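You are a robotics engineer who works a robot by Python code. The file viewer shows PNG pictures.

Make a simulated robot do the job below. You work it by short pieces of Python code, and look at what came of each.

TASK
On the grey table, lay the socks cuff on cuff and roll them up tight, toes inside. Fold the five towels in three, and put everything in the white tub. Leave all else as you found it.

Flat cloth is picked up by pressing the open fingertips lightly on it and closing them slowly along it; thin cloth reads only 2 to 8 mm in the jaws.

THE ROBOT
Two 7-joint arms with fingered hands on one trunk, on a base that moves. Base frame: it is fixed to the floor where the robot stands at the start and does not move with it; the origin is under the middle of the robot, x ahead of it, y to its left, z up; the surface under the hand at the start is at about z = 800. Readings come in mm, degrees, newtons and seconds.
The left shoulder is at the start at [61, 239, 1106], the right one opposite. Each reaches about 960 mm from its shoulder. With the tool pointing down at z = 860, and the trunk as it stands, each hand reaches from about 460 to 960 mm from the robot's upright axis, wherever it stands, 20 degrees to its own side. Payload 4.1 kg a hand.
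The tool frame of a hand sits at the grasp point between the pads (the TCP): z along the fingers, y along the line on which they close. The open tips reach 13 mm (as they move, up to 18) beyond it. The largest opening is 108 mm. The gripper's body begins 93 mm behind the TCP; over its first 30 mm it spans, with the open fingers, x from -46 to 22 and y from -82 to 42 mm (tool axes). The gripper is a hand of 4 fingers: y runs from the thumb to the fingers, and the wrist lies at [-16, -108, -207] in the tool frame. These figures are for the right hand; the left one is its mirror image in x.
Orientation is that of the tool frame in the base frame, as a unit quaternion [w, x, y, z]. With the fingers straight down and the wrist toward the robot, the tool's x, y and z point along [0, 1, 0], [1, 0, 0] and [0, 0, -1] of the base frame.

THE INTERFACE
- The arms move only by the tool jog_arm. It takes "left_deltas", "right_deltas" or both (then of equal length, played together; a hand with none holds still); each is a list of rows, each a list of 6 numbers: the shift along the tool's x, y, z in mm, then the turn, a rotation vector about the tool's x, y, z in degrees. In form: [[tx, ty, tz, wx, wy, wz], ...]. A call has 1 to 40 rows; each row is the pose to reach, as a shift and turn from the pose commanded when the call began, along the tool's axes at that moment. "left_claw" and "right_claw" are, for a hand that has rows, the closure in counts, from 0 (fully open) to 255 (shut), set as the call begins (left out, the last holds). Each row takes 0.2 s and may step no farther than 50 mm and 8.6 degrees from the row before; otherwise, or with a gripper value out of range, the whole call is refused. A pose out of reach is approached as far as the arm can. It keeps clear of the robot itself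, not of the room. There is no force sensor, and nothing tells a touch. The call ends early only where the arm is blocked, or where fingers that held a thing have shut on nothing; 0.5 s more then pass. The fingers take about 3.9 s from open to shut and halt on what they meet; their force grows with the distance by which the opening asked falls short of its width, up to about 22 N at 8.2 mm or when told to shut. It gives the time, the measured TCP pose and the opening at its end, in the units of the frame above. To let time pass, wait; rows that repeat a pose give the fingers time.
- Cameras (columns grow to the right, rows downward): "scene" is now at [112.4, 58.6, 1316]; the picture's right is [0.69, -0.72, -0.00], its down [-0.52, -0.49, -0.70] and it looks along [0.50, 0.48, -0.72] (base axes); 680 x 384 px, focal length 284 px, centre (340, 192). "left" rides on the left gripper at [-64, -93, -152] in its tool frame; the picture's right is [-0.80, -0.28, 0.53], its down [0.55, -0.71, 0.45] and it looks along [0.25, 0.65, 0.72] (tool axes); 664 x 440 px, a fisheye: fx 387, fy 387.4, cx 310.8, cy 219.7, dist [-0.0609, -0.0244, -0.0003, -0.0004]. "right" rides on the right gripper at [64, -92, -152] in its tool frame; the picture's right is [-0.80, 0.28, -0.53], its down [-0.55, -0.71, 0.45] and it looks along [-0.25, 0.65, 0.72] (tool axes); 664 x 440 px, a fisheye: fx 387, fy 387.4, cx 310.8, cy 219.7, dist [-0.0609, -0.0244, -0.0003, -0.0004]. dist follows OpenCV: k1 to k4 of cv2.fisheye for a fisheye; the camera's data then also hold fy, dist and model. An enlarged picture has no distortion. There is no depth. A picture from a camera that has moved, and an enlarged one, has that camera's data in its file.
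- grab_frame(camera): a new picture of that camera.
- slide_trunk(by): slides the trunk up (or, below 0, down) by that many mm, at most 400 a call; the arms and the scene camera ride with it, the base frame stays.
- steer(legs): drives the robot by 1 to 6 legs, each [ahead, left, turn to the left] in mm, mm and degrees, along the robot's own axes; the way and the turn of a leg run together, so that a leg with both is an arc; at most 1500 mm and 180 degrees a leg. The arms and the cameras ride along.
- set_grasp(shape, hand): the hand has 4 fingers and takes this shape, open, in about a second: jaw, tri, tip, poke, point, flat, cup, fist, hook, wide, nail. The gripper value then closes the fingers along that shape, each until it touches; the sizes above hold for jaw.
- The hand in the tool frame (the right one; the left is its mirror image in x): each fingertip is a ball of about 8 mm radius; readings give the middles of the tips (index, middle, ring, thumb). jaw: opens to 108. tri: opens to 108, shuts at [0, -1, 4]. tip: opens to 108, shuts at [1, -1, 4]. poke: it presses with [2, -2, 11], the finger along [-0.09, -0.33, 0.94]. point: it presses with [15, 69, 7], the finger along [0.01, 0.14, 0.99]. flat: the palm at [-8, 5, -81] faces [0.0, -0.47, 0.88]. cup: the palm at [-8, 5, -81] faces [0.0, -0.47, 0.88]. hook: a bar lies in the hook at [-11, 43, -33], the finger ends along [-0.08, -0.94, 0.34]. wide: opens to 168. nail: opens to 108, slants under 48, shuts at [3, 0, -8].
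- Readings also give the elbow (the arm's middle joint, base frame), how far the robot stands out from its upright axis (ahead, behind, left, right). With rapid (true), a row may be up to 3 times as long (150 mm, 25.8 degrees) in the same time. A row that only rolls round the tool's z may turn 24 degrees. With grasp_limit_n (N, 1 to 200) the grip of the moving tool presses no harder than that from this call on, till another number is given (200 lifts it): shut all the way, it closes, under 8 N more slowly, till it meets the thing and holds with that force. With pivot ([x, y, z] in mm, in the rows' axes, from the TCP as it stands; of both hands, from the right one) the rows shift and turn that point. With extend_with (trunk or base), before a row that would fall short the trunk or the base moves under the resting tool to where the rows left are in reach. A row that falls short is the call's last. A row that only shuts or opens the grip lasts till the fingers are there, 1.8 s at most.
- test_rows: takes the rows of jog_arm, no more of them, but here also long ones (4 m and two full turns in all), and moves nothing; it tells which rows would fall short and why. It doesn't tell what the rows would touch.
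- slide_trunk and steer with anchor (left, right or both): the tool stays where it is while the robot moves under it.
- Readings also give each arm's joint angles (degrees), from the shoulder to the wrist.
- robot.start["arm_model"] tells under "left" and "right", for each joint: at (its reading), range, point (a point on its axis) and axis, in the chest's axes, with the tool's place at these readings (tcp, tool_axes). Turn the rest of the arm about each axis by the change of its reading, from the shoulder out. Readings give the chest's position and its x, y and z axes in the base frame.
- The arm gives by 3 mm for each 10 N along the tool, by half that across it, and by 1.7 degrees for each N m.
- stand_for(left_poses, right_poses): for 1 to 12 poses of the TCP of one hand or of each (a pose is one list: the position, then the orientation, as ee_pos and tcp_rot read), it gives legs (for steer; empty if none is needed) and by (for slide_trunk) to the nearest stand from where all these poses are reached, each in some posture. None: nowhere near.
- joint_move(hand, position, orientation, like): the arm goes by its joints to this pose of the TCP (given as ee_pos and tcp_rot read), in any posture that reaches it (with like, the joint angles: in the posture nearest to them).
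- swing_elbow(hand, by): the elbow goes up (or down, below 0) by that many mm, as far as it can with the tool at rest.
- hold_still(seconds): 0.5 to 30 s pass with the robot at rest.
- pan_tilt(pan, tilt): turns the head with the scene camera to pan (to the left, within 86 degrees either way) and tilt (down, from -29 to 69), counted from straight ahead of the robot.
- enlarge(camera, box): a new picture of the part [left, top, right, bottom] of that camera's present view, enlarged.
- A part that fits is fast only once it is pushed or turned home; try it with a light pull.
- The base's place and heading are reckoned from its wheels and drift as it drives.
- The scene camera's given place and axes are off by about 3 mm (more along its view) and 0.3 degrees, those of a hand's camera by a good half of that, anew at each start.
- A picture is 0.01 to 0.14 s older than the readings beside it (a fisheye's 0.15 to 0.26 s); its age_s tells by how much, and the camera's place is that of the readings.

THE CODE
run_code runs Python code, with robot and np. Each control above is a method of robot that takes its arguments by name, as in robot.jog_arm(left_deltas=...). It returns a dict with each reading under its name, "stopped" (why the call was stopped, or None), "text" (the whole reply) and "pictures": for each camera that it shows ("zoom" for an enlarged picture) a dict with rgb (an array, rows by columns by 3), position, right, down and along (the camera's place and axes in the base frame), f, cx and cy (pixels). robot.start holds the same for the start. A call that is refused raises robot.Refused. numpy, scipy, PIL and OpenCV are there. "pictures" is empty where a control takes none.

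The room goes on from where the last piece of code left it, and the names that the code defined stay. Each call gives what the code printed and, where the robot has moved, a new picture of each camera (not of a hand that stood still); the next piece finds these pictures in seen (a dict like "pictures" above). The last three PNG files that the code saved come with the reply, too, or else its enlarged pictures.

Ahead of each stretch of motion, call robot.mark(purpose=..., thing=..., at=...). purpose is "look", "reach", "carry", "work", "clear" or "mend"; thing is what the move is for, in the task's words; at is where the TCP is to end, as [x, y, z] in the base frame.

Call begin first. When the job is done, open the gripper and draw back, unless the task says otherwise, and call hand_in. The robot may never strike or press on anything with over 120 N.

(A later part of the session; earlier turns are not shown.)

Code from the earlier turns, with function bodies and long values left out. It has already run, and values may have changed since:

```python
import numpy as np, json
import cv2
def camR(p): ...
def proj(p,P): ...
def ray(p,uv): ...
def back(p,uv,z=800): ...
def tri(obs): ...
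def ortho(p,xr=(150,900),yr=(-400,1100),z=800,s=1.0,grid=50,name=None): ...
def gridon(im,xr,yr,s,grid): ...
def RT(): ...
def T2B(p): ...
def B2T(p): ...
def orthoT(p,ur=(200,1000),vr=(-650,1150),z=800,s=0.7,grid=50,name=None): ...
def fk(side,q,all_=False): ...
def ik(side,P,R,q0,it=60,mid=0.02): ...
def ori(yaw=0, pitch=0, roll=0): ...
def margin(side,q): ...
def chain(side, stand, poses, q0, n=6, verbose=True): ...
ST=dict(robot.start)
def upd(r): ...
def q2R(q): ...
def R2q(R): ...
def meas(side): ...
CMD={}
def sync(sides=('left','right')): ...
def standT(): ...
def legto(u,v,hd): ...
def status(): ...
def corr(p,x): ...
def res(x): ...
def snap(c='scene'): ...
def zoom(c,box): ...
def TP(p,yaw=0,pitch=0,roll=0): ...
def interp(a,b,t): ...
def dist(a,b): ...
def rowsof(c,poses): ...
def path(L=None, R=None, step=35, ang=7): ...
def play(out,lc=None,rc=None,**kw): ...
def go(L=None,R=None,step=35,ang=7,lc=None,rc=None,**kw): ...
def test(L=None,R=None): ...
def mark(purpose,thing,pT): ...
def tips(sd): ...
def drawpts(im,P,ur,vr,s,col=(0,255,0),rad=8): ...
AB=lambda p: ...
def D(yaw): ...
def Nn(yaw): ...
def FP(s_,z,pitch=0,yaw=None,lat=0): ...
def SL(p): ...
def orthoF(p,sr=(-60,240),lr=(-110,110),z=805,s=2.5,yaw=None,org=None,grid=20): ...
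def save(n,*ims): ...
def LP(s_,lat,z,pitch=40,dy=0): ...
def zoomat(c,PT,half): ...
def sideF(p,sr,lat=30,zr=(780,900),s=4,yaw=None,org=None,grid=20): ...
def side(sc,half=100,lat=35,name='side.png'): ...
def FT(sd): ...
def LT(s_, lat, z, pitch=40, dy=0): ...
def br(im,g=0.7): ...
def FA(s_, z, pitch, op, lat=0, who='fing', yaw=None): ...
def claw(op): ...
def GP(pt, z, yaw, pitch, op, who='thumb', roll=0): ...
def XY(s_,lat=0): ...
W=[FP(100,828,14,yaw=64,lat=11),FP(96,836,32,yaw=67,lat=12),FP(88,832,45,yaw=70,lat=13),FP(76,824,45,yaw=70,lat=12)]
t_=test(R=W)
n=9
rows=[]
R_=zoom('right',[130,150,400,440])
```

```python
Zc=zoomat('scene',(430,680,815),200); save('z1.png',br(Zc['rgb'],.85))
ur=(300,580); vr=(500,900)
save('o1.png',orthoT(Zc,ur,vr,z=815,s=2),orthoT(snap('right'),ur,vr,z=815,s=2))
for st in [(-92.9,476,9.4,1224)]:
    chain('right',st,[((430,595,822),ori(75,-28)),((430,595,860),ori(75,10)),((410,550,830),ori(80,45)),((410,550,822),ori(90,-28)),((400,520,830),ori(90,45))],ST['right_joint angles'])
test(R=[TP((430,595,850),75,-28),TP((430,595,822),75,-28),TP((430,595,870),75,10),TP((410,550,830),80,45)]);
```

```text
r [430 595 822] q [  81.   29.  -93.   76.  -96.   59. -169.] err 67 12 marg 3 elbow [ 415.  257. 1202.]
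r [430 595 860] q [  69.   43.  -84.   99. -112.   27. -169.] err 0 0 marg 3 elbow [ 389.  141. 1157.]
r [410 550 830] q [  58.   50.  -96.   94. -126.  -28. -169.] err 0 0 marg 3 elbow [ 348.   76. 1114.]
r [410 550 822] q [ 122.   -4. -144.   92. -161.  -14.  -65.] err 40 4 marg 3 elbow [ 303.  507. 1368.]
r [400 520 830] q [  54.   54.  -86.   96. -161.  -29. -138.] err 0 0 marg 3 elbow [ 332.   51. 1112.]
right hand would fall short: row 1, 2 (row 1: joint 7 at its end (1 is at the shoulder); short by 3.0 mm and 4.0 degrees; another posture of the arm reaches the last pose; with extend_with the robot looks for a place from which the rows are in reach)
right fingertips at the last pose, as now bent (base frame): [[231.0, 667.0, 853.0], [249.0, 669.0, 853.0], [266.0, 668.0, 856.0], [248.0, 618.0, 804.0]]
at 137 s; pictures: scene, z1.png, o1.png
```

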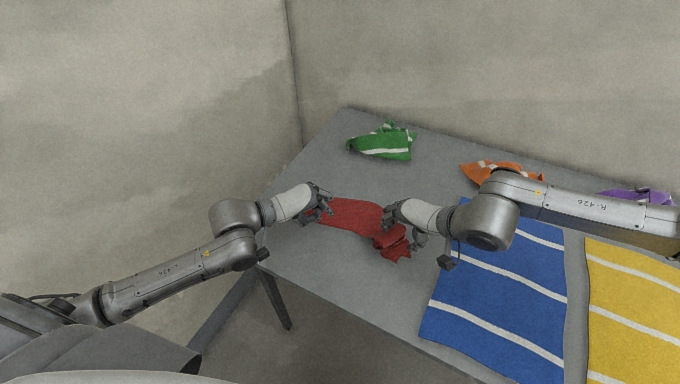

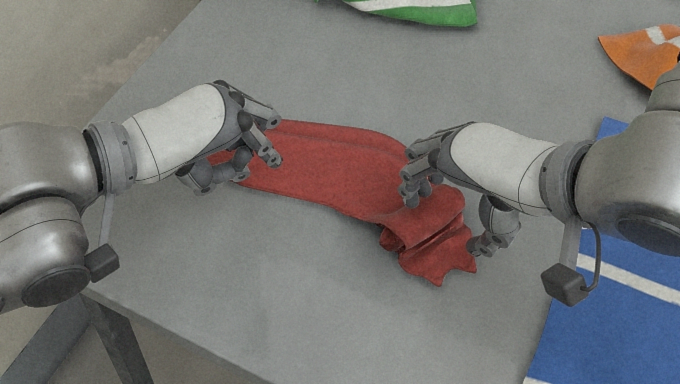

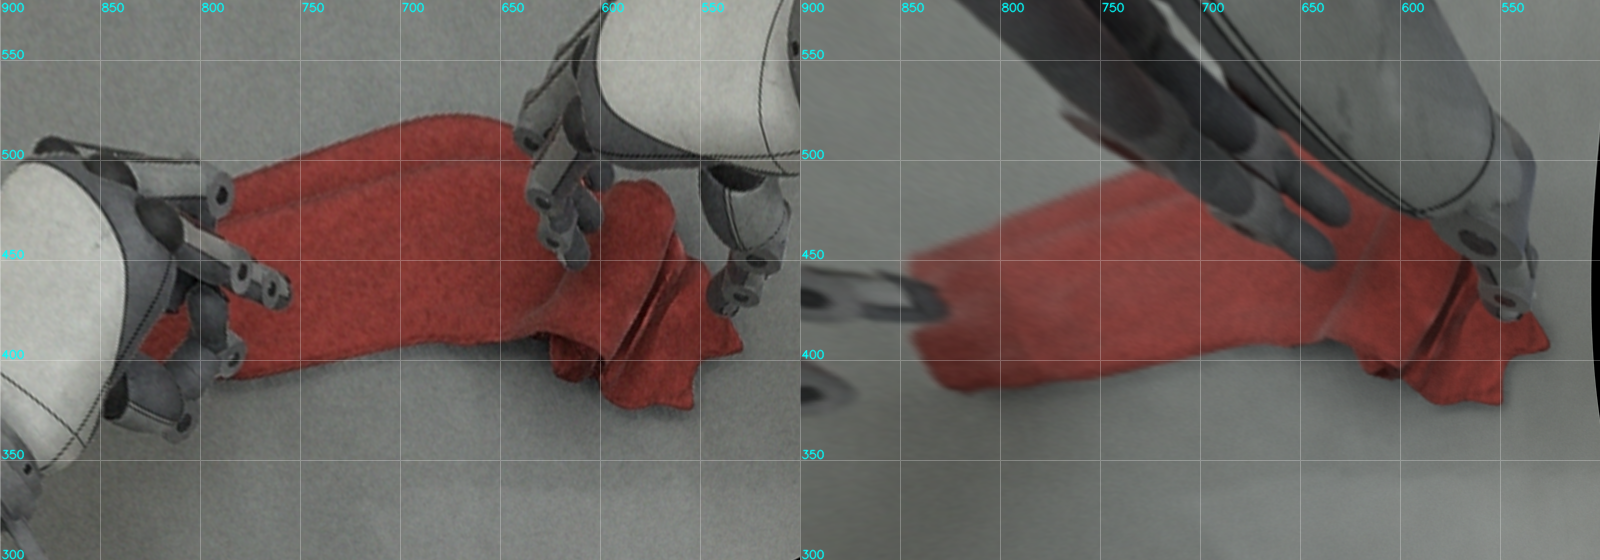

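```python
st=(-92.9,476,9.4,1224)
seq=[((420,700,900),ori(-70,30)),((434,600,870),ori(-112,33)),((434,596,822),ori(-112,33)),((434,596,870),ori(-108,-15)),((415,560,830),ori(-100,-62)),((415,560,860),ori(-100,-20)),((415,560,822),ori(-92,33)),((415,560,830),ori(-85,-62))]
chain('left',st,seq,ST['left_joint angles'],n=10)
test(L=[TP((420,700,900),-70,30),TP((434,600,870),-112,33),TP((434,596,822),-112,33),TP((434,596,870),-108,-15),TP((415,560,830),-100,-62),TP((415,560,860),-100,-20),TP((415,560,822),-92,33),TP((415,560,830),-85,-62)]);
```

```text
l [420 700 900] q [  77.   67. -118.  112.   44.   27.   21.] err 0 0 marg 29 elbow [ 162. 1043. 1252.]
l [434 600 870] q [  85.   35. -134.   74.   24.   69.   34.] err 0 0 marg 13 elbow [ 302.  884. 1221.]
l [434 596 822] q [  80.   31. -134.   67.   24.   70.   33.] err 0 0 marg 13 elbow [ 304.  870. 1178.]
l [434 596 870] q [ 107.   29. -140.   92.   -8.   28.   74.] err 0 0 marg 7 elbow [ 316.  805. 1351.]
l [415 560 830] q [ 111.   -6. -142.   72.  -52.   50.  145.] err 0 0 marg 5 elbow [ 312.  581. 1302.]
l [415 560 860] q [  99.   29. -123.   89.  -49.   33.  119.] err 0 0 marg 24 elbow [ 323.  815. 1307.]
l [415 560 822] q [ 50.  42. -82.  81. -23.  44.  68.] err 0 0 marg 63 elbow [ 193.  960. 1053.]
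l [415 560 830] q [ 105.   -3. -138.   65.  -52.   60.  152.] err 0 0 marg 9 elbow [ 325.  611. 1277.]
left hand would fall short: row 5, 6, 8 (row 5: the arm would meet the other arm; short by 25.0 mm and 22.0 degrees; the last pose is in reach with the trunk moved by 100.0 mm; with extend_with the robot looks for a place from which the rows are in reach)
left fingertips at the last pose, as now bent (base frame): [[241.0, 654.0, 830.0], [269.0, 615.0, 859.0], [287.0, 616.0, 866.0], [252.0, 615.0, 856.0]]
at 137 s; pictures: scene
```

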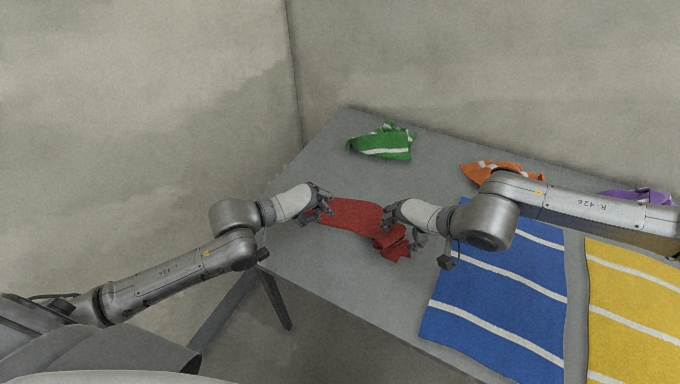

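```python
def RP(c,yaw,ds,z,pitch,op,who,lat=0):
    # left hand, fingers on the nose side; c core centre, yaw toward the legs, ds toward the legs
    return GP(np.array(c)+ds*D(yaw)+lat*Nn(yaw),z,yaw-180,pitch,op,who)
C=np.array([439.,594.]); CY=70
mark('reach','socks, core of the roll',(*C,850))
go(R=[TP((420,520,920),55,5),TP((420,260,1000),15,0)],L=[TP((410,730,900),-45,35),TP((425,690,915),-75,28)],step=[30,40],ang=7)
upd(robot.set_grasp(shape='jaw',hand='left'))
go(L=[RP(C,CY,38,865,28,70,'thumb')],step=22,ang=6,lc=claw(62))
play({'left':[CMD['left']]*2})
status()
L_=zoom('left',[250,170,520,440]); save('z1.png',br(L_['rgb']))
Zc=zoomat('scene',(430,620,815),130); save('z2.png',br(Zc['rgb'],.85))
ur=(340,540); vr=(500,720)
save('o1.png',drawpts(orthoT(Zc,ur,vr,z=822,s=3,grid=20),tips('left'),ur,vr,3),drawpts(orthoT(L_,ur,vr,z=822,s=3,grid=20),tips('left'),ur,vr,3))
```

```text
t 144.4 stand [-92.8 476.1   9.4] chest z 1224.4 out [710.0, 290.0, 490.0, 680.0]
left [439.5 594.8 888.7] yaw -110 pitch 28 open 61.8 cmd-err [-0.1 -0.7  0.6] q [ 53.  39. -52.  88. 126. -73. -77.] elb [ 226.  946. 1071.]
right [ 418.5  257.6 1000.4] yaw 15 pitch 0 open 53.9 cmd-err [-1.5 -2.4  0.4] q [  59.   95.  -61.  135. -118.   57. -118.] elb [ 196.  -84. 1303.]
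at 144 s; pictures: scene, right, left, z1.png, z2.png, o1.png
```

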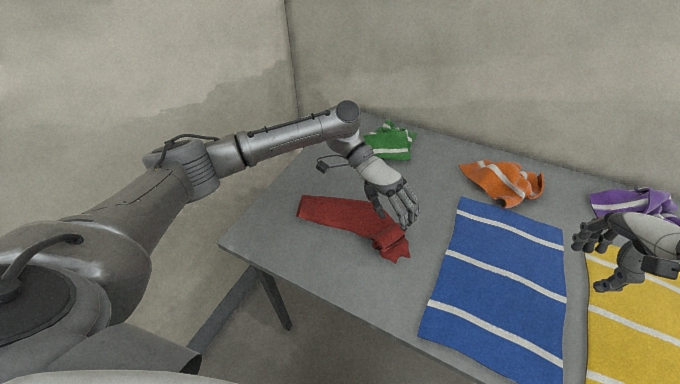

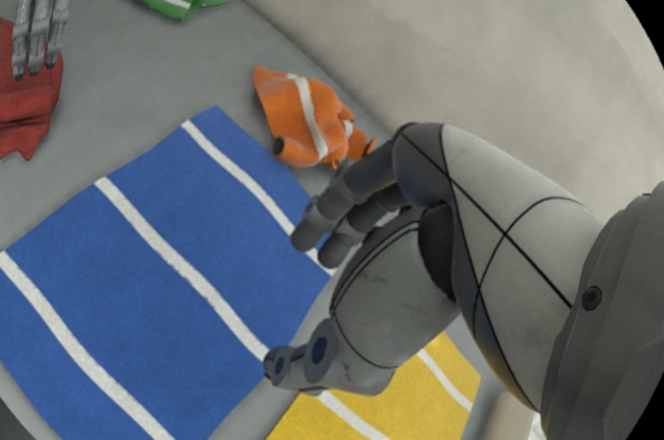

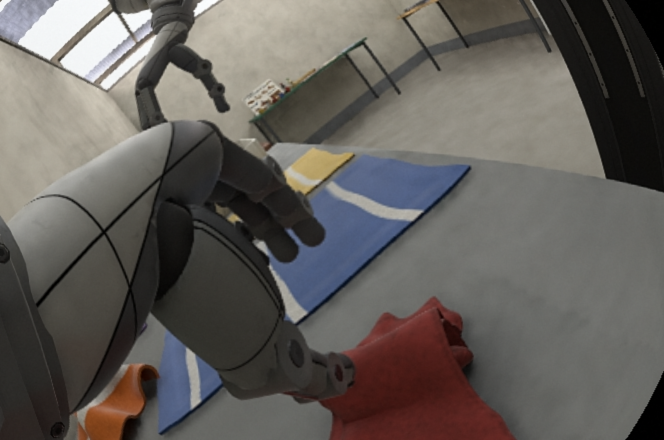

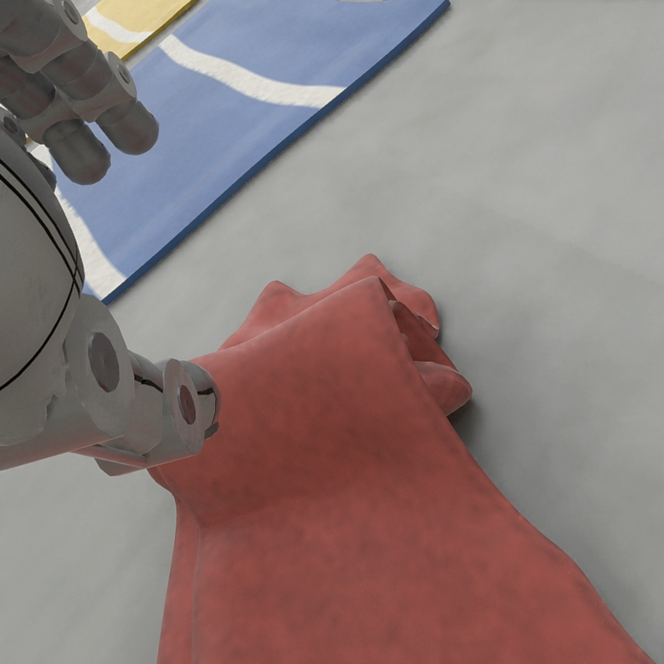

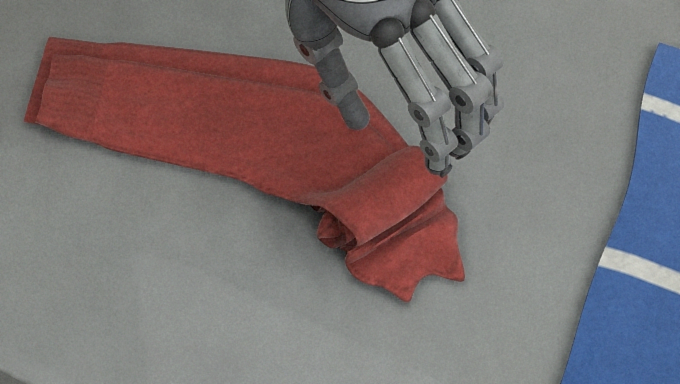

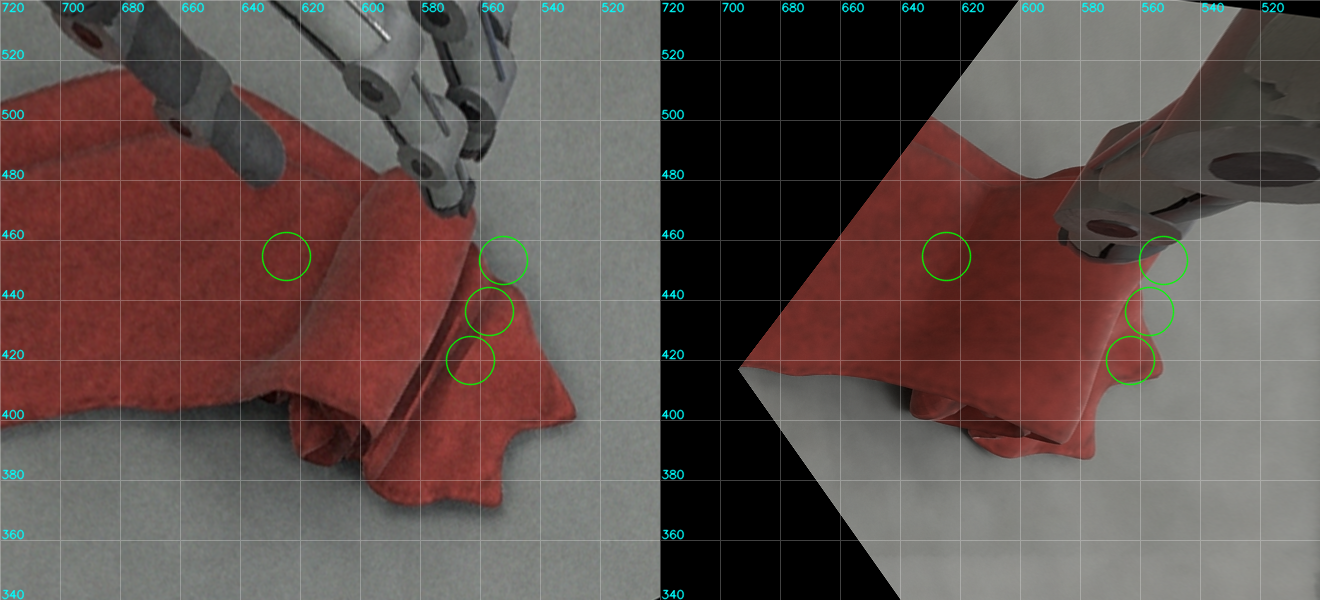

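```python
C=np.array([434.,596.]); CY=77
def MP(c,yaw,z,pitch): return GP(c,z,yaw-180,pitch,0,'mid')
W=[RP(C,CY,34,814,28,62,'thumb'),MP(C,CY,850,5),MP(C,CY+6,865,-30),MP(C-10*D(85),87,852,-55),MP(C-55*D(85),87,826,-55)]
t_=test(L=W)
if 'every row is in reach' in t_['text']:
    mark('work','socks, roll',(*C,822))
    go(L=W[:1],step=12)
    n=9; rows=[RP(C,CY,34-16*(i+1)/n,814,28,max(14,62-5.6*(i+0.5)),'thumb') for i in range(n)]
    play({'left':rows+[rows[-1]]},lc=claw(14),grasp_limit_n=6)
    status(); print(tips('left'))
    L_=zoom('left',[250,170,520,440]); save('z1.png',br(L_['rgb']))
    Zc=zoomat('scene',(*C,815),80); save('z2.png',br(Zc['rgb'],.85))
```

```text
every row is in reach
left fingertips at the last pose, as now bent (base frame): [[260.0, 616.0, 796.0], [278.0, 618.0, 796.0], [295.0, 618.0, 797.0], [262.0, 660.0, 860.0]]
t 149.2 stand [-92.8 476.1   9.4] chest z 1224.9 out [680.0, 290.0, 500.0, 680.0]
left [435.3 601.2 825. ] yaw -103 pitch 28 open 7.9 cmd-err [-0.1 -0.8  1. ] q [ 47.  39. -53.  87. 123. -66. -80.] elb [ 201.  950. 1041.]
right [ 418.4  257.6 1000.4] yaw 15 pitch 0 open 53.9 cmd-err [-1.6 -2.4  0.4] q [  59.   95.  -61.  135. -119.   57. -118.] elb [ 196.  -84. 1303.]
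[[425.2 591.9 827.6]
 [442.3 588.  826. ]
 [459.9 590.  827.2]
 [437.2 610.6 817.2]]
at 149 s; pictures: scene, left, z1.png, z2.png
```

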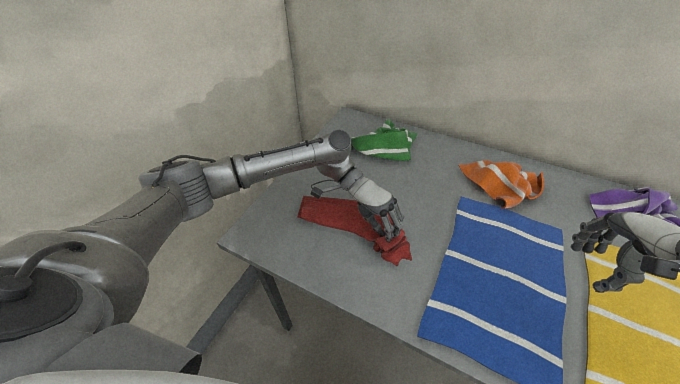

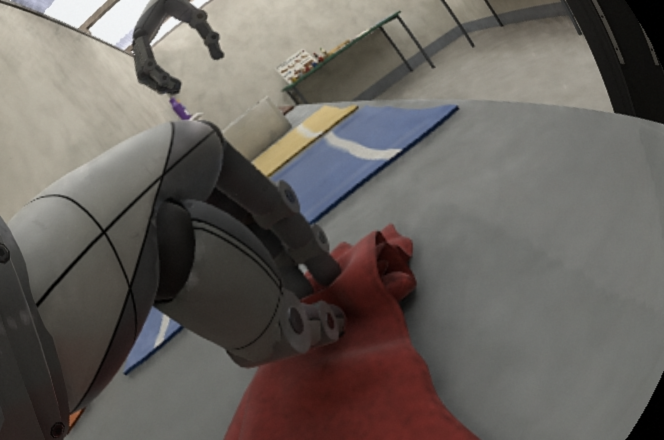

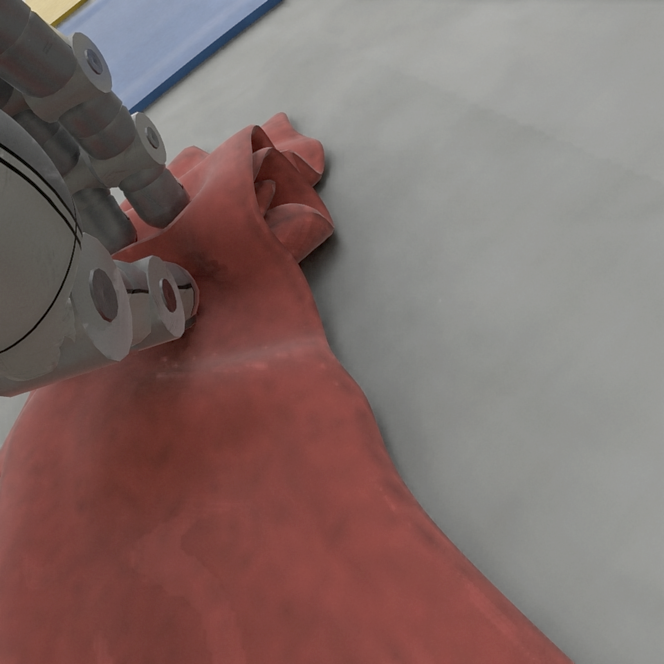

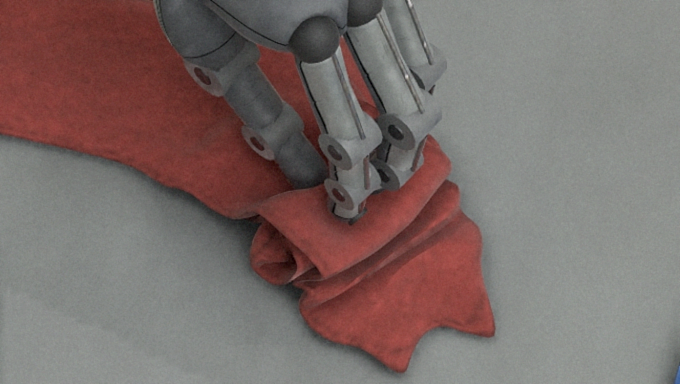

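```python
mark('mend','socks, core of the roll',(*C,818))
n=11; rows=[RP(C,CY,18+6*(i+1)/n,814.5,28-4*(i+1)/n,min(62,8+5.6*(i+0.5)),'thumb') for i in range(n)]
play({'left':rows},lc=claw(62),grasp_limit_n=200)
go(L=[RP(C,CY,24,813.5,3,62,'thumb')],ang=6)
print(ST['left_opening'],tips('left'))
Zc=zoomat('scene',(*C,815),80); save('z0.png',br(Zc['rgb'],.85))
n=8; rows=[RP(C,CY,24-12*(i+1)/n,813.5,3+3*(i+1)/n,max(18,62-5.6*(i+0.5)),'thumb') for i in range(n)]
mark('work','socks, roll',(*C,818))
play({'left':rows+[rows[-1]]},lc=claw(18))
status(); print(tips('left'))
L_=zoom('left',[250,170,520,440]); save('z1.png',br(L_['rgb']))
Zc=zoomat('scene',(*C,815),80); save('z2.png',br(Zc['rgb'],.85))
```

```text
61.9 [[412.4 545.  818.2]
 [430.1 539.6 818.1]
 [447.5 536.2 822.6]
 [442.  616.6 814.4]]
t 156.0 stand [-92.9 476.1   9.4] chest z 1224.6 out [660.0, 290.0, 480.0, 680.0]
left [432.1 589.1 820.4] yaw -103 pitch 6 open 13.3 cmd-err [-0.6 -1.5  1.7] q [ 57.  41. -68. 101. 101. -57. -55.] elb [ 235.  949. 1090.]
right [ 418.5  257.4 1000.4] yaw 15 pitch 0 open 53.9 cmd-err [-1.5 -2.6  0.4] q [  59.   95.  -61.  135. -119.   57. -118.] elb [ 196.  -84. 1303.]
[[420.3 578.9 817.8]
 [439.  573.5 817.6]
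 [456.5 575.6 821.5]
 [435.1 603.9 815.9]]
at 156 s; pictures: scene, left, z0.png, z1.png, z2.png
```

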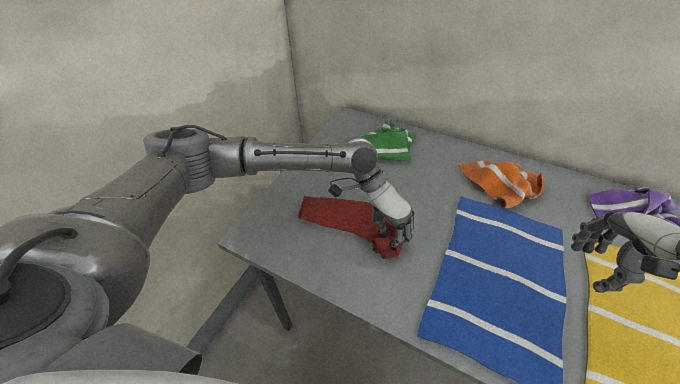

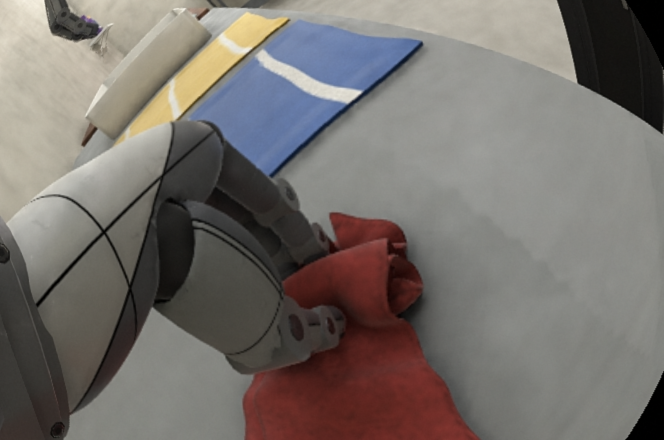

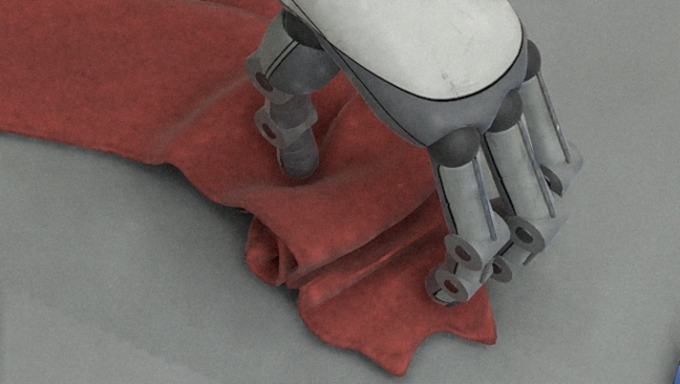

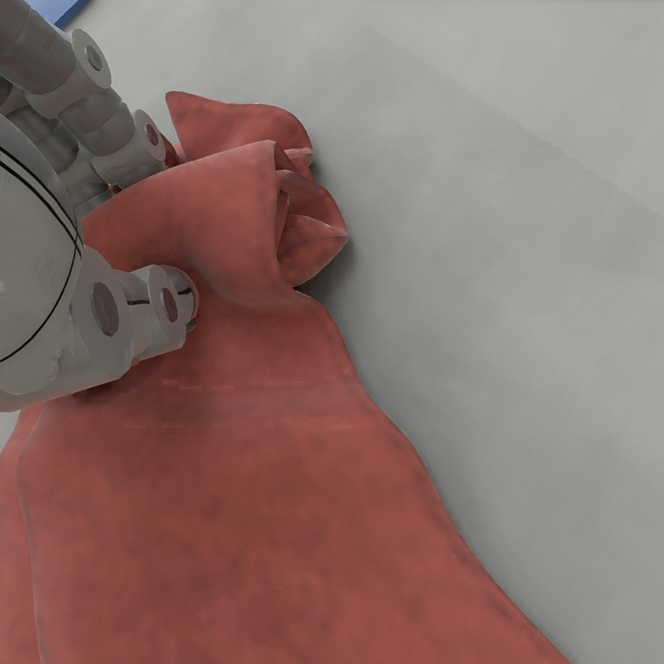

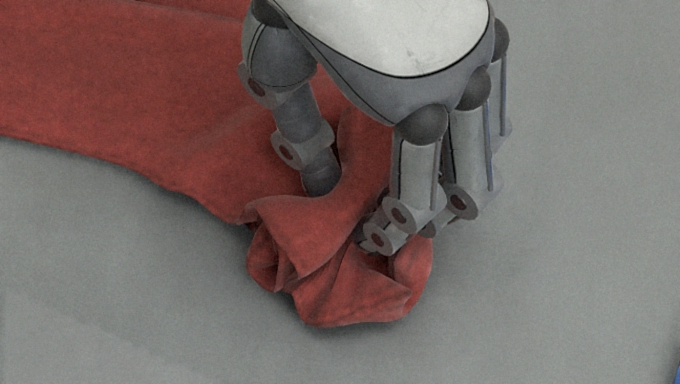

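```python
C=np.array([432.,590.])
mark('work','socks, roll',(428,555,830))
W=[MP(C,78,835,-5),MP(C+[0,12],82,858,-35),MP(C+[0,14],87,856,-64),MP(C+[-2,-8],88,838,-66),MP(C+[-3,-35],88,827,-66)]
t_=test(L=W)
if 'every row is in reach' in t_['text']:
    go(L=W,step=9,ang=6)
    status(); print(tips('left'))
    L_=zoom('left',[250,170,520,440]); save('z1.png',br(L_['rgb']))
    Zc=zoomat('scene',(428,580,815),100); save('z2.png',br(Zc['rgb'],.85))
```

```text
every row is in reach
left fingertips at the last pose, as now bent (base frame): [[252.0, 644.0, 817.0], [270.0, 648.0, 817.0], [287.0, 651.0, 823.0], [258.0, 656.0, 843.0]]
t 160.9 stand [-92.8 476.2   9.4] chest z 1225.5 out [560.0, 290.0, 310.0, 680.0]
left [428.5 551.  831.9] yaw -92 pitch -66 open 9.4 cmd-err [-0.4 -0.3  3.3] q [ 81.   7. -98.  86.  77. -95.  -3.] elb [ 335.  707. 1153.]
right [ 418.1  257.7 1000.5] yaw 15 pitch 0 open 53.9 cmd-err [-1.9 -2.3  0.5] q [  59.   94.  -61.  135. -119.   58. -118.] elb [ 199.  -84. 1303.]
[[419.4 549.8 819.7]
 [439.1 552.1 825. ]
 [455.3 548.  826.5]
 [428.4 560.5 846.2]]
at 161 s; pictures: scene, left, z1.png, z2.png
```

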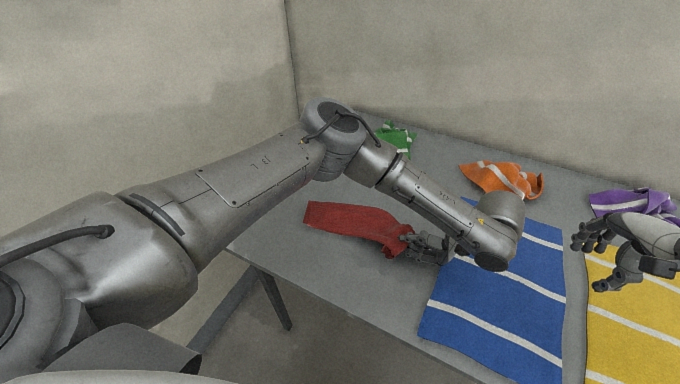

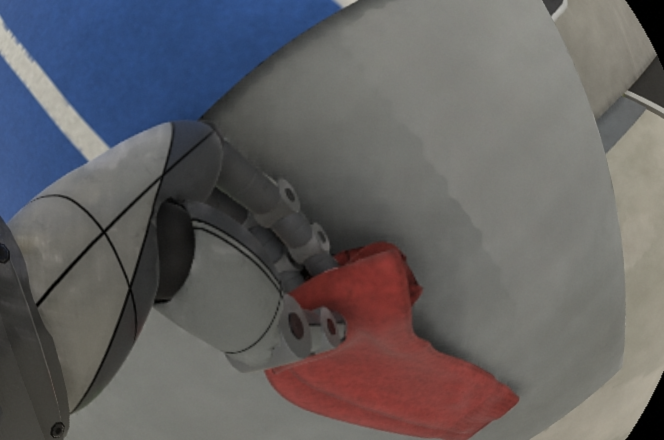

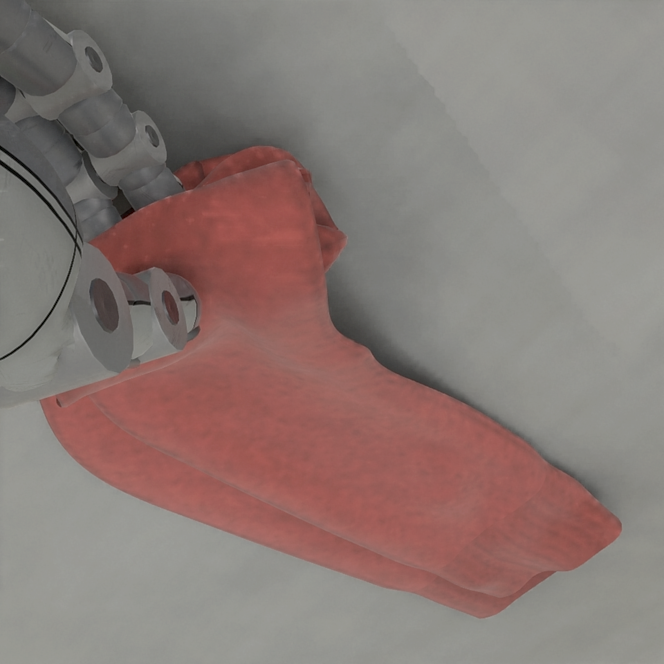

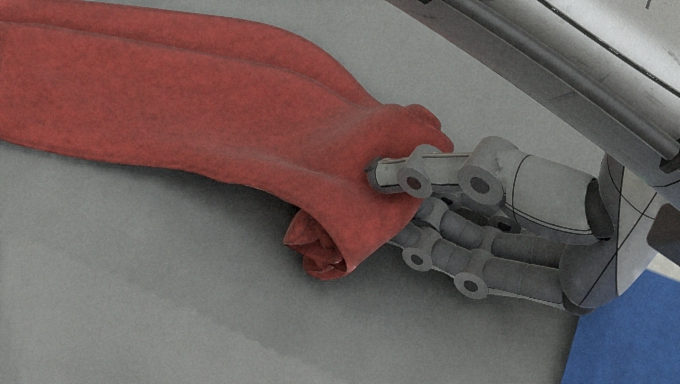

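```python
ur=(350,520); vr=(500,660)
a=drawpts(orthoT(Zc,ur,vr,z=830,s=3.5,grid=20),tips('left'),ur,vr,3.5); b=drawpts(orthoT(L_,ur,vr,z=830,s=3.5,grid=20),tips('left'),ur,vr,3.5)
save('o1.png',a,b)
def RTip(pt,z,yaw=0,pitch=40):
    R=RT()@ori(yaw,pitch); return (T2B((pt[0],pt[1],z))-R@np.array([3.5,0.4,2.8]),R)
test(R=[TP((370,420,930),10,25),RTip((330,540),880,5),RTip((395,565),860,5),RTip((400,565),815,5)]);
```

```text
right hand would fall short: row 1, 2, 3, 4 (row 1: joint 4 at its end (1 is at the shoulder); short by 121.0 mm and 17.0 degrees; another posture of the arm reaches the last pose; with extend_with the robot looks for a place from which the rows are in reach)
right fingertips at the last pose, as now bent (base frame): [[252.0, 666.0, 837.0], [259.0, 649.0, 837.0], [262.0, 632.0, 840.0], [206.0, 636.0, 793.0]]
at 161 s; pictures: scene, o1.png
```

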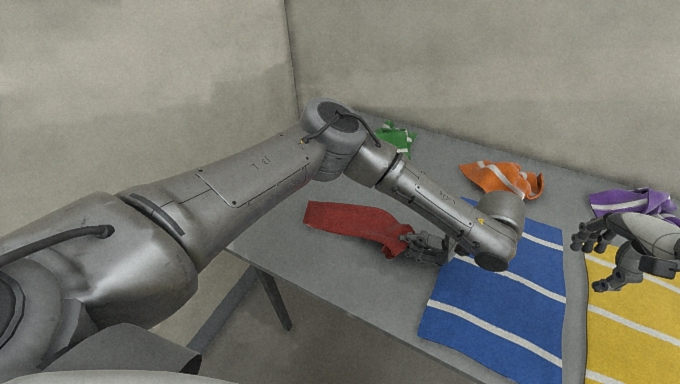

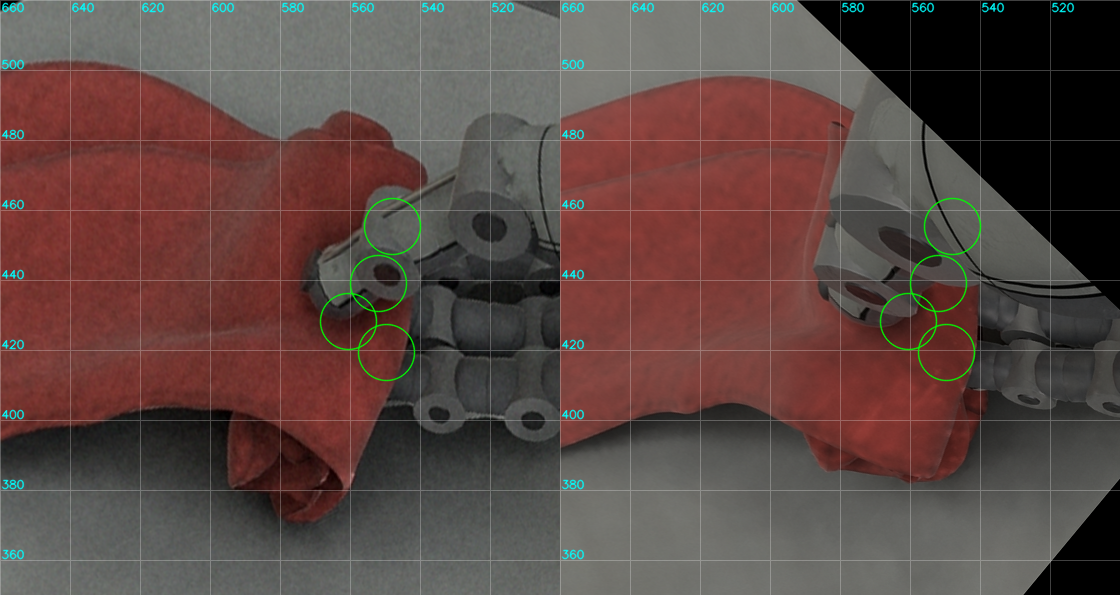

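```python
mark('work','socks, roll',(430,565,830))
rows=[]
for i in range(1,8):
    op=min(42,9+5.6*(i-0.5)); dz=min(30.5,24+2.2*i); p=-np.degrees(np.arcsin(min(0.91,dz/(op+17))))
    rows.append(GP((429,561),845-0.5*i,-92,p,op,'thumb'))
play({'left':rows+[rows[-1]]},lc=claw(42))
print(ST['left_opening'],tips('left'))
Zc=zoomat('scene',(428,570,815),90); save('z0.png',br(Zc['rgb'],.85))
rows=[]
for i in range(1,7):
    op=min(66,42+5.6*(i-0.5)); rows.append(GP((431,516),812+5*i,-91,-31+2.5*i,op,'fing'))
play({'left':rows},lc=claw(66))
status(); print(tips('left'))
L_=zoom('left',[250,170,520,440]); save('z1.png',br(L_['rgb']))
Zc=zoomat('scene',(428,570,815),90); save('z2.png',br(Zc['rgb'],.85))
```

```text
Traceback (most recent call last):
  File "code58", line 7, in <module>
    play({'left':rows+[rows[-1]]},lc=claw(42))
    ~~~~^^^^^^^^^^^^^^^^^^^^^^^^^^^^^^^^^^^^^^
  File "code13", line 49, in play
    r=upd(robot.jog_arm(**args))
          ~~~~~~~~~~~~~^^^^^^^^
Refused: row 2 steps farther than a row can; nothing moved
at 161 s; pictures: scene
```

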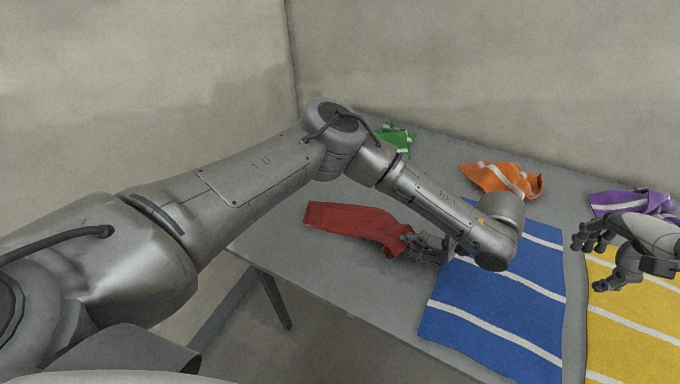

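```python
rows=[]; pp=-66
for i in range(1,8):
    op=min(42,9+5.6*(i-0.5)); p=[-61,-54,-47,-41,-37,-33,-31][i-1]
    rows.append(GP((429,561),846-0.6*i,-92,p,op,'thumb'))
play({'left':rows+[rows[-1]]},lc=claw(42))
print(ST['left_opening'],tips('left'))
Zc=zoomat('scene',(428,570,815),90); save('z0.png',br(Zc['rgb'],.85))
rows=[]
for i in range(1,7):
    op=min(66,42+5.6*(i-0.5)); rows.append(GP((428,511),812+5*i,-91,-31+2.5*i,op,'fing'))
play({'left':rows},lc=claw(66))
status(); print(tips('left'))
L_=zoom('left',[250,170,520,440]); save('z1.png',br(L_['rgb']))
Zc=zoomat('scene',(428,570,815),90); save('z2.png',br(Zc['rgb'],.85))
```

```text
43.9 [[417.5 512.3 813.6]
 [436.3 511.  813. ]
 [452.7 507.2 817.2]
 [430.4 560.6 844.6]]
t 164.8 stand [-92.8 476.1   9.4] chest z 1225.4 out [590.0, 290.0, 420.0, 680.0]
left [427.6 548.9 859. ] yaw -91 pitch -16 open 63.1 cmd-err [-1.1 -0.3  1.5] q [ 68.  34. -77. 110.  77. -65. -13.] elb [ 285.  899. 1133.]
right [ 418.4  257.8 1000.5] yaw 15 pitch 0 open 53.9 cmd-err [-1.6 -2.2  0.5] q [  59.   95.  -61.  135. -119.   57. -118.] elb [ 197.  -85. 1303.]
[[418.2 511.5 844.2]
 [437.1 512.3 843.9]
 [454.4 508.9 847.7]
 [432.8 587.9 867.5]]
at 165 s; pictures: scene, left, z0.png, z1.png, z2.png
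```

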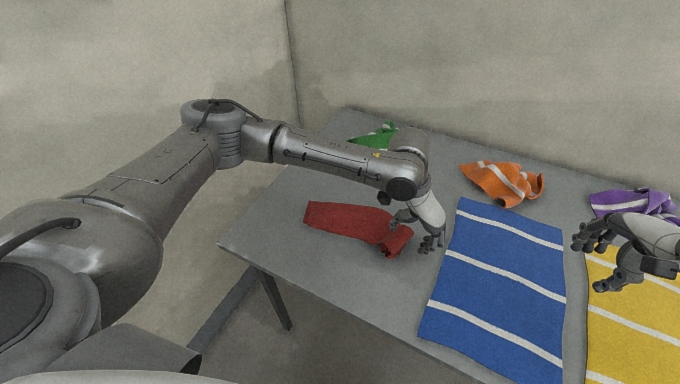

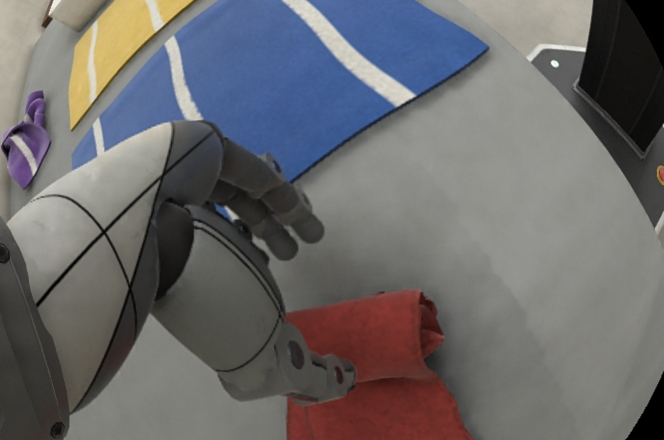

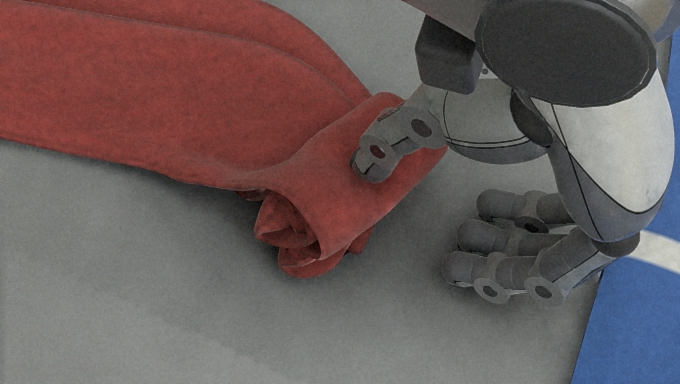

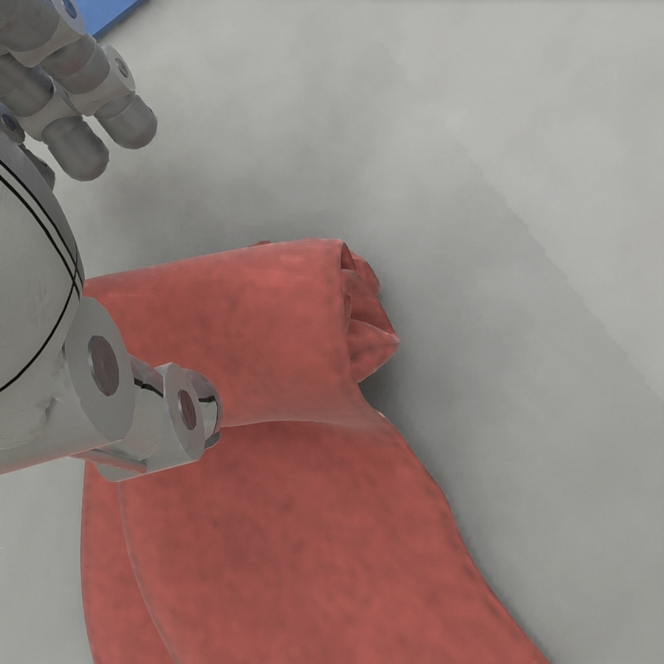

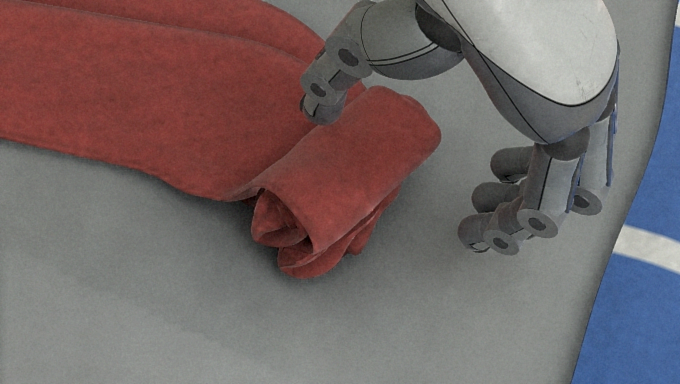

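```python
def grip_roll(C,CY,front=34,p0=15,op0=63,op1=20,tin=14,zt=813.5):
    go(L=[RP(C,CY,front+2,845,p0-8,op0,'thumb'),RP(C,CY,front,zt,p0-6,op0,'thumb')],step=[14,11],ang=7)
    n=int(np.ceil((op0-op1)/5.6)); rows=[RP(C,CY,front-(front-tin)*(i+1)/n,zt,p0-6+6*(i+1)/n,max(op1,op0-5.6*(i+0.5)),'thumb') for i in range(n)]
    play({'left':rows+[rows[-1]]},lc=claw(op1))
    print('open',ST['left_opening'],tips('left'))
def look_roll(C,n='z'):
    L_=zoom('left',[250,170,520,440]); Zc=zoomat('scene',(*C,818),90)
    save(n+'.png',cv2.resize(br(L_['rgb']),(500,500)),cv2.resize(br(Zc['rgb'],.85),(885,500))); return L_,Zc
C=np.array([434.,567.]); CY=86
mark('work','socks, roll',(*C,820))
grip_roll(C,CY)
look_roll(C,'z1');
```

```text
open 14.5 [[423.1 550.6 823.3]
 [441.5 547.6 823.7]
 [458.9 551.2 825.2]
 [433.4 576.1 816.5]]
at 169 s; pictures: scene, left, z1.png
```

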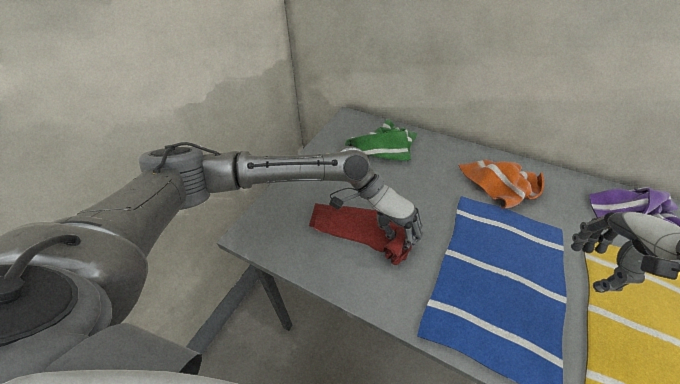

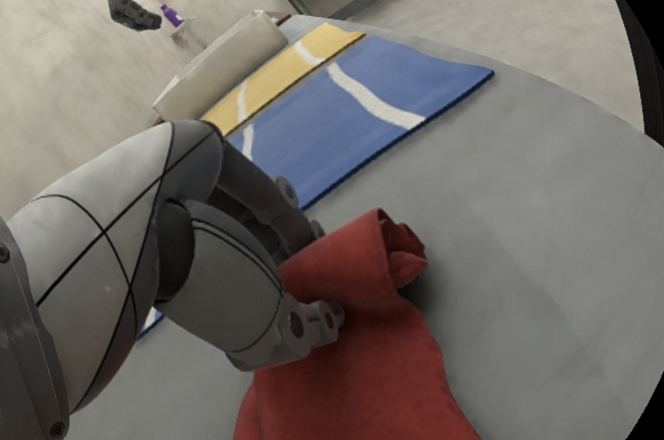

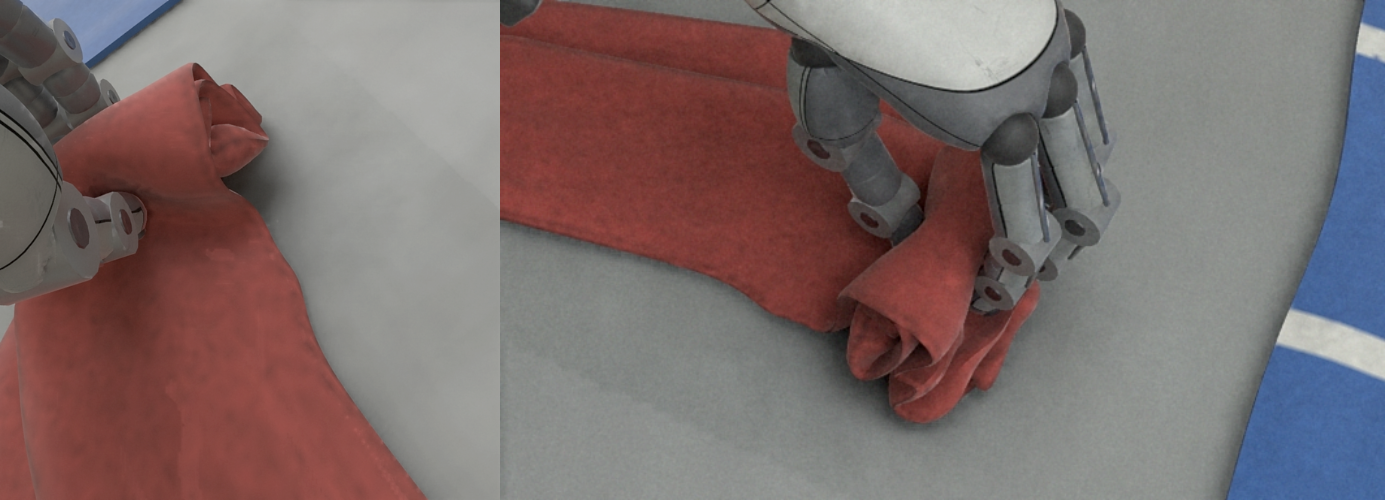

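```python
def turn_roll(C,CY,y1,zend=829,back=25,lift=852,pend=-66):
    W=[MP(C,CY,836,0),MP(C+10*D(CY),(CY+y1)/2,lift,-33),MP(C+12*D(y1),y1,lift-2,pend),MP(C-0.3*back*D(y1),y1,zend+7,pend),MP(C-back*D(y1),y1,zend,pend)]
    r=robot.test_rows(left_deltas=rowsof(CMD['left'],W))
    assert 'every row is in reach' in r['text'], r['text']
    go(L=W,step=10,ang=6.5); print('open',ST['left_opening'],tips('left'),B2T(meas('left')[0])-B2T(CMD['left'][0]))
def release_roll(y1,dz=-4):
    th=tips('left')[3]-(B2T(meas('left')[0])-B2T(CMD['left'][0])); op0=ST['left_opening']; rows=[]
    for i in range(1,8):
        op=min(op0+33,op0+5.6*(i-0.5)); p=[-61,-54,-47,-41,-37,-33,-31][i-1]
        z=max(th[2]+dz*i/7, 811+(op+17)*np.sin(np.radians(-p)))
        rows.append(GP(th[:2],z,y1-180,p,op,'thumb'))
    play({'left':rows+[rows[-1]]},lc=claw(op0+33)); print('open',ST['left_opening'],tips('left'))
C=np.array([434.,565.])
mark('work','socks, roll',(434,540,830))
turn_roll(C,86,92,zend=831,back=22)
look_roll(C+[0,-10],'z0')
release_roll(92)
look_roll(C+[0,-10],'z1');
```

```text
open 13.5 [[425.2 536.7 820.9]
 [444.  537.6 822.8]
 [460.3 536.7 826.2]
 [433.5 548.  849.2]] [-0.8 -0.7  2.6]
open 46.5 [[427.3 495.2 812.2]
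 [444.7 494.8 810.7]
 [462.6 494.1 815.5]
 [436.2 548.3 846.6]]
at 176 s; pictures: scene, left, z0.png, z1.png
```

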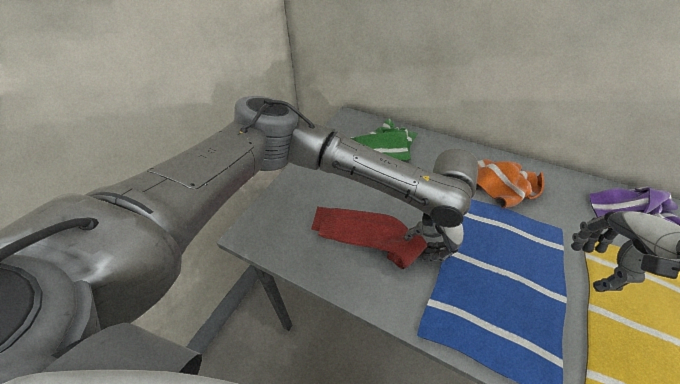

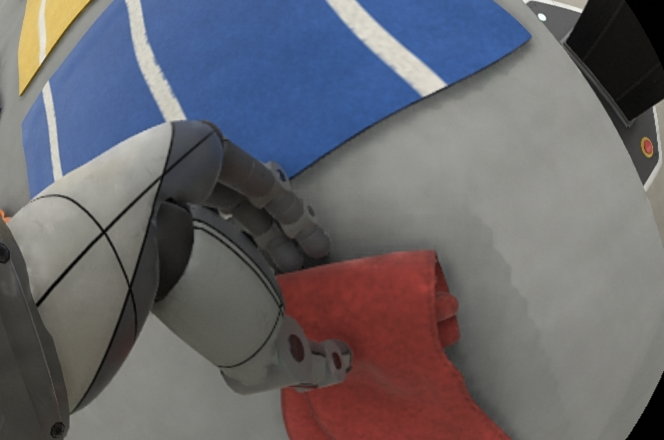

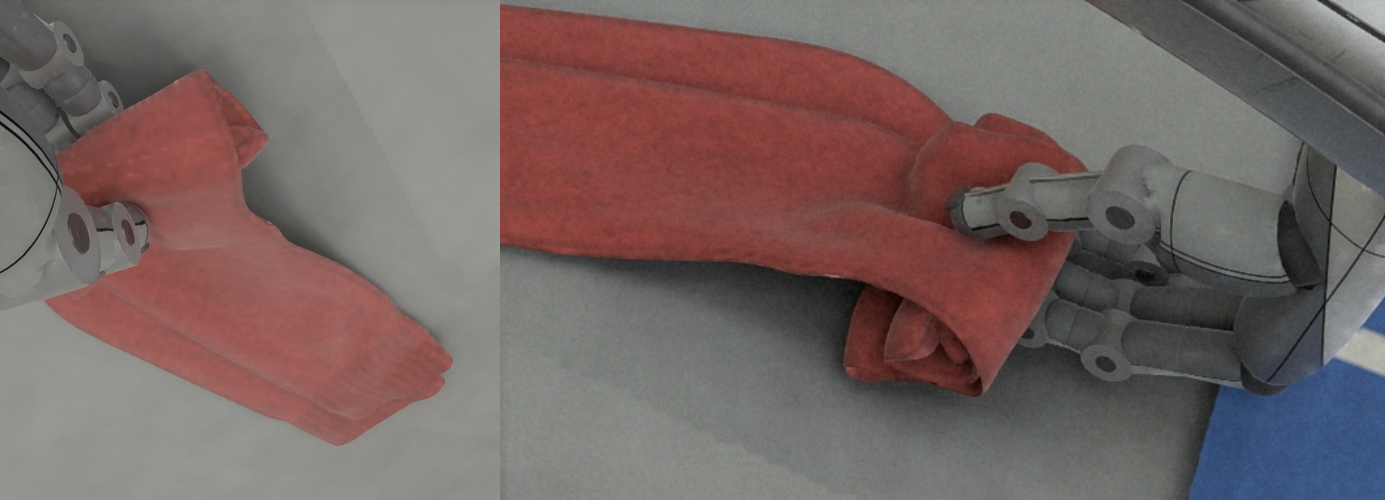

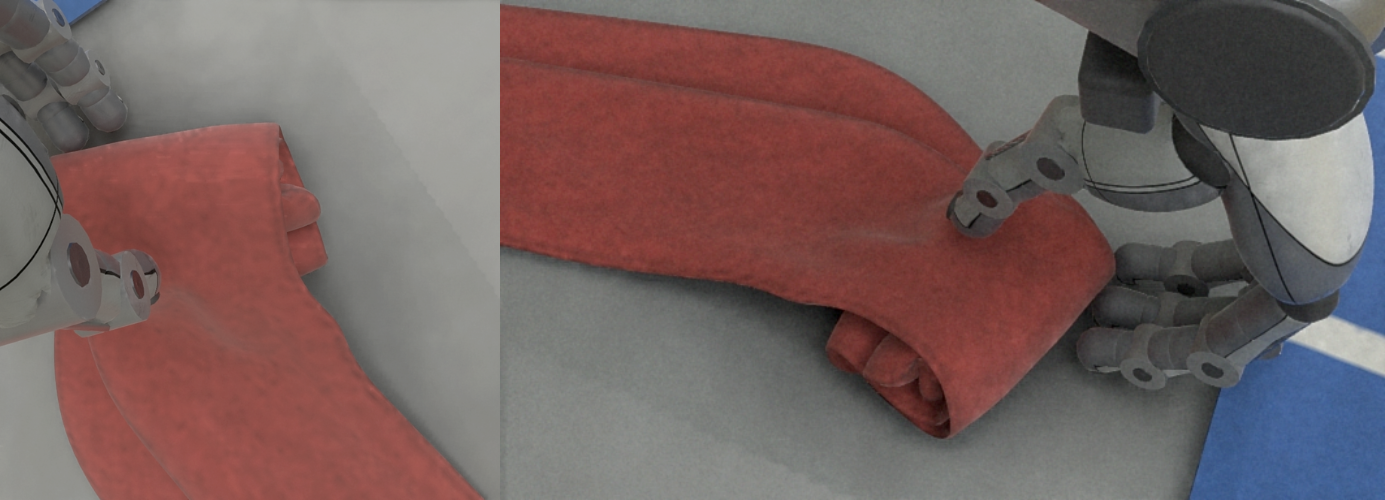

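```python
mark('work','socks, roll',(436,545,820))
rows=[]
for i in range(1,9):
    op=min(82,46+5.6*(i-0.5)); rows.append(GP((436,494),812+6*min(i,6),-88,-31+3.5*i,op,'fing'))
play({'left':rows},lc=claw(82))
L_,Zc=look_roll((434,545),'z0')
ur=(350,520); vr=(470,640)
a=drawpts(orthoT(Zc,ur,vr,z=822,s=3.5,grid=20),tips('left'),ur,vr,3.5); b=drawpts(orthoT(L_,ur,vr,z=822,s=3.5,grid=20),tips('left'),ur,vr,3.5)
save('o1.png',a,b)
```

```text
at 178 s; pictures: scene, left, z0.png, o1.png
```

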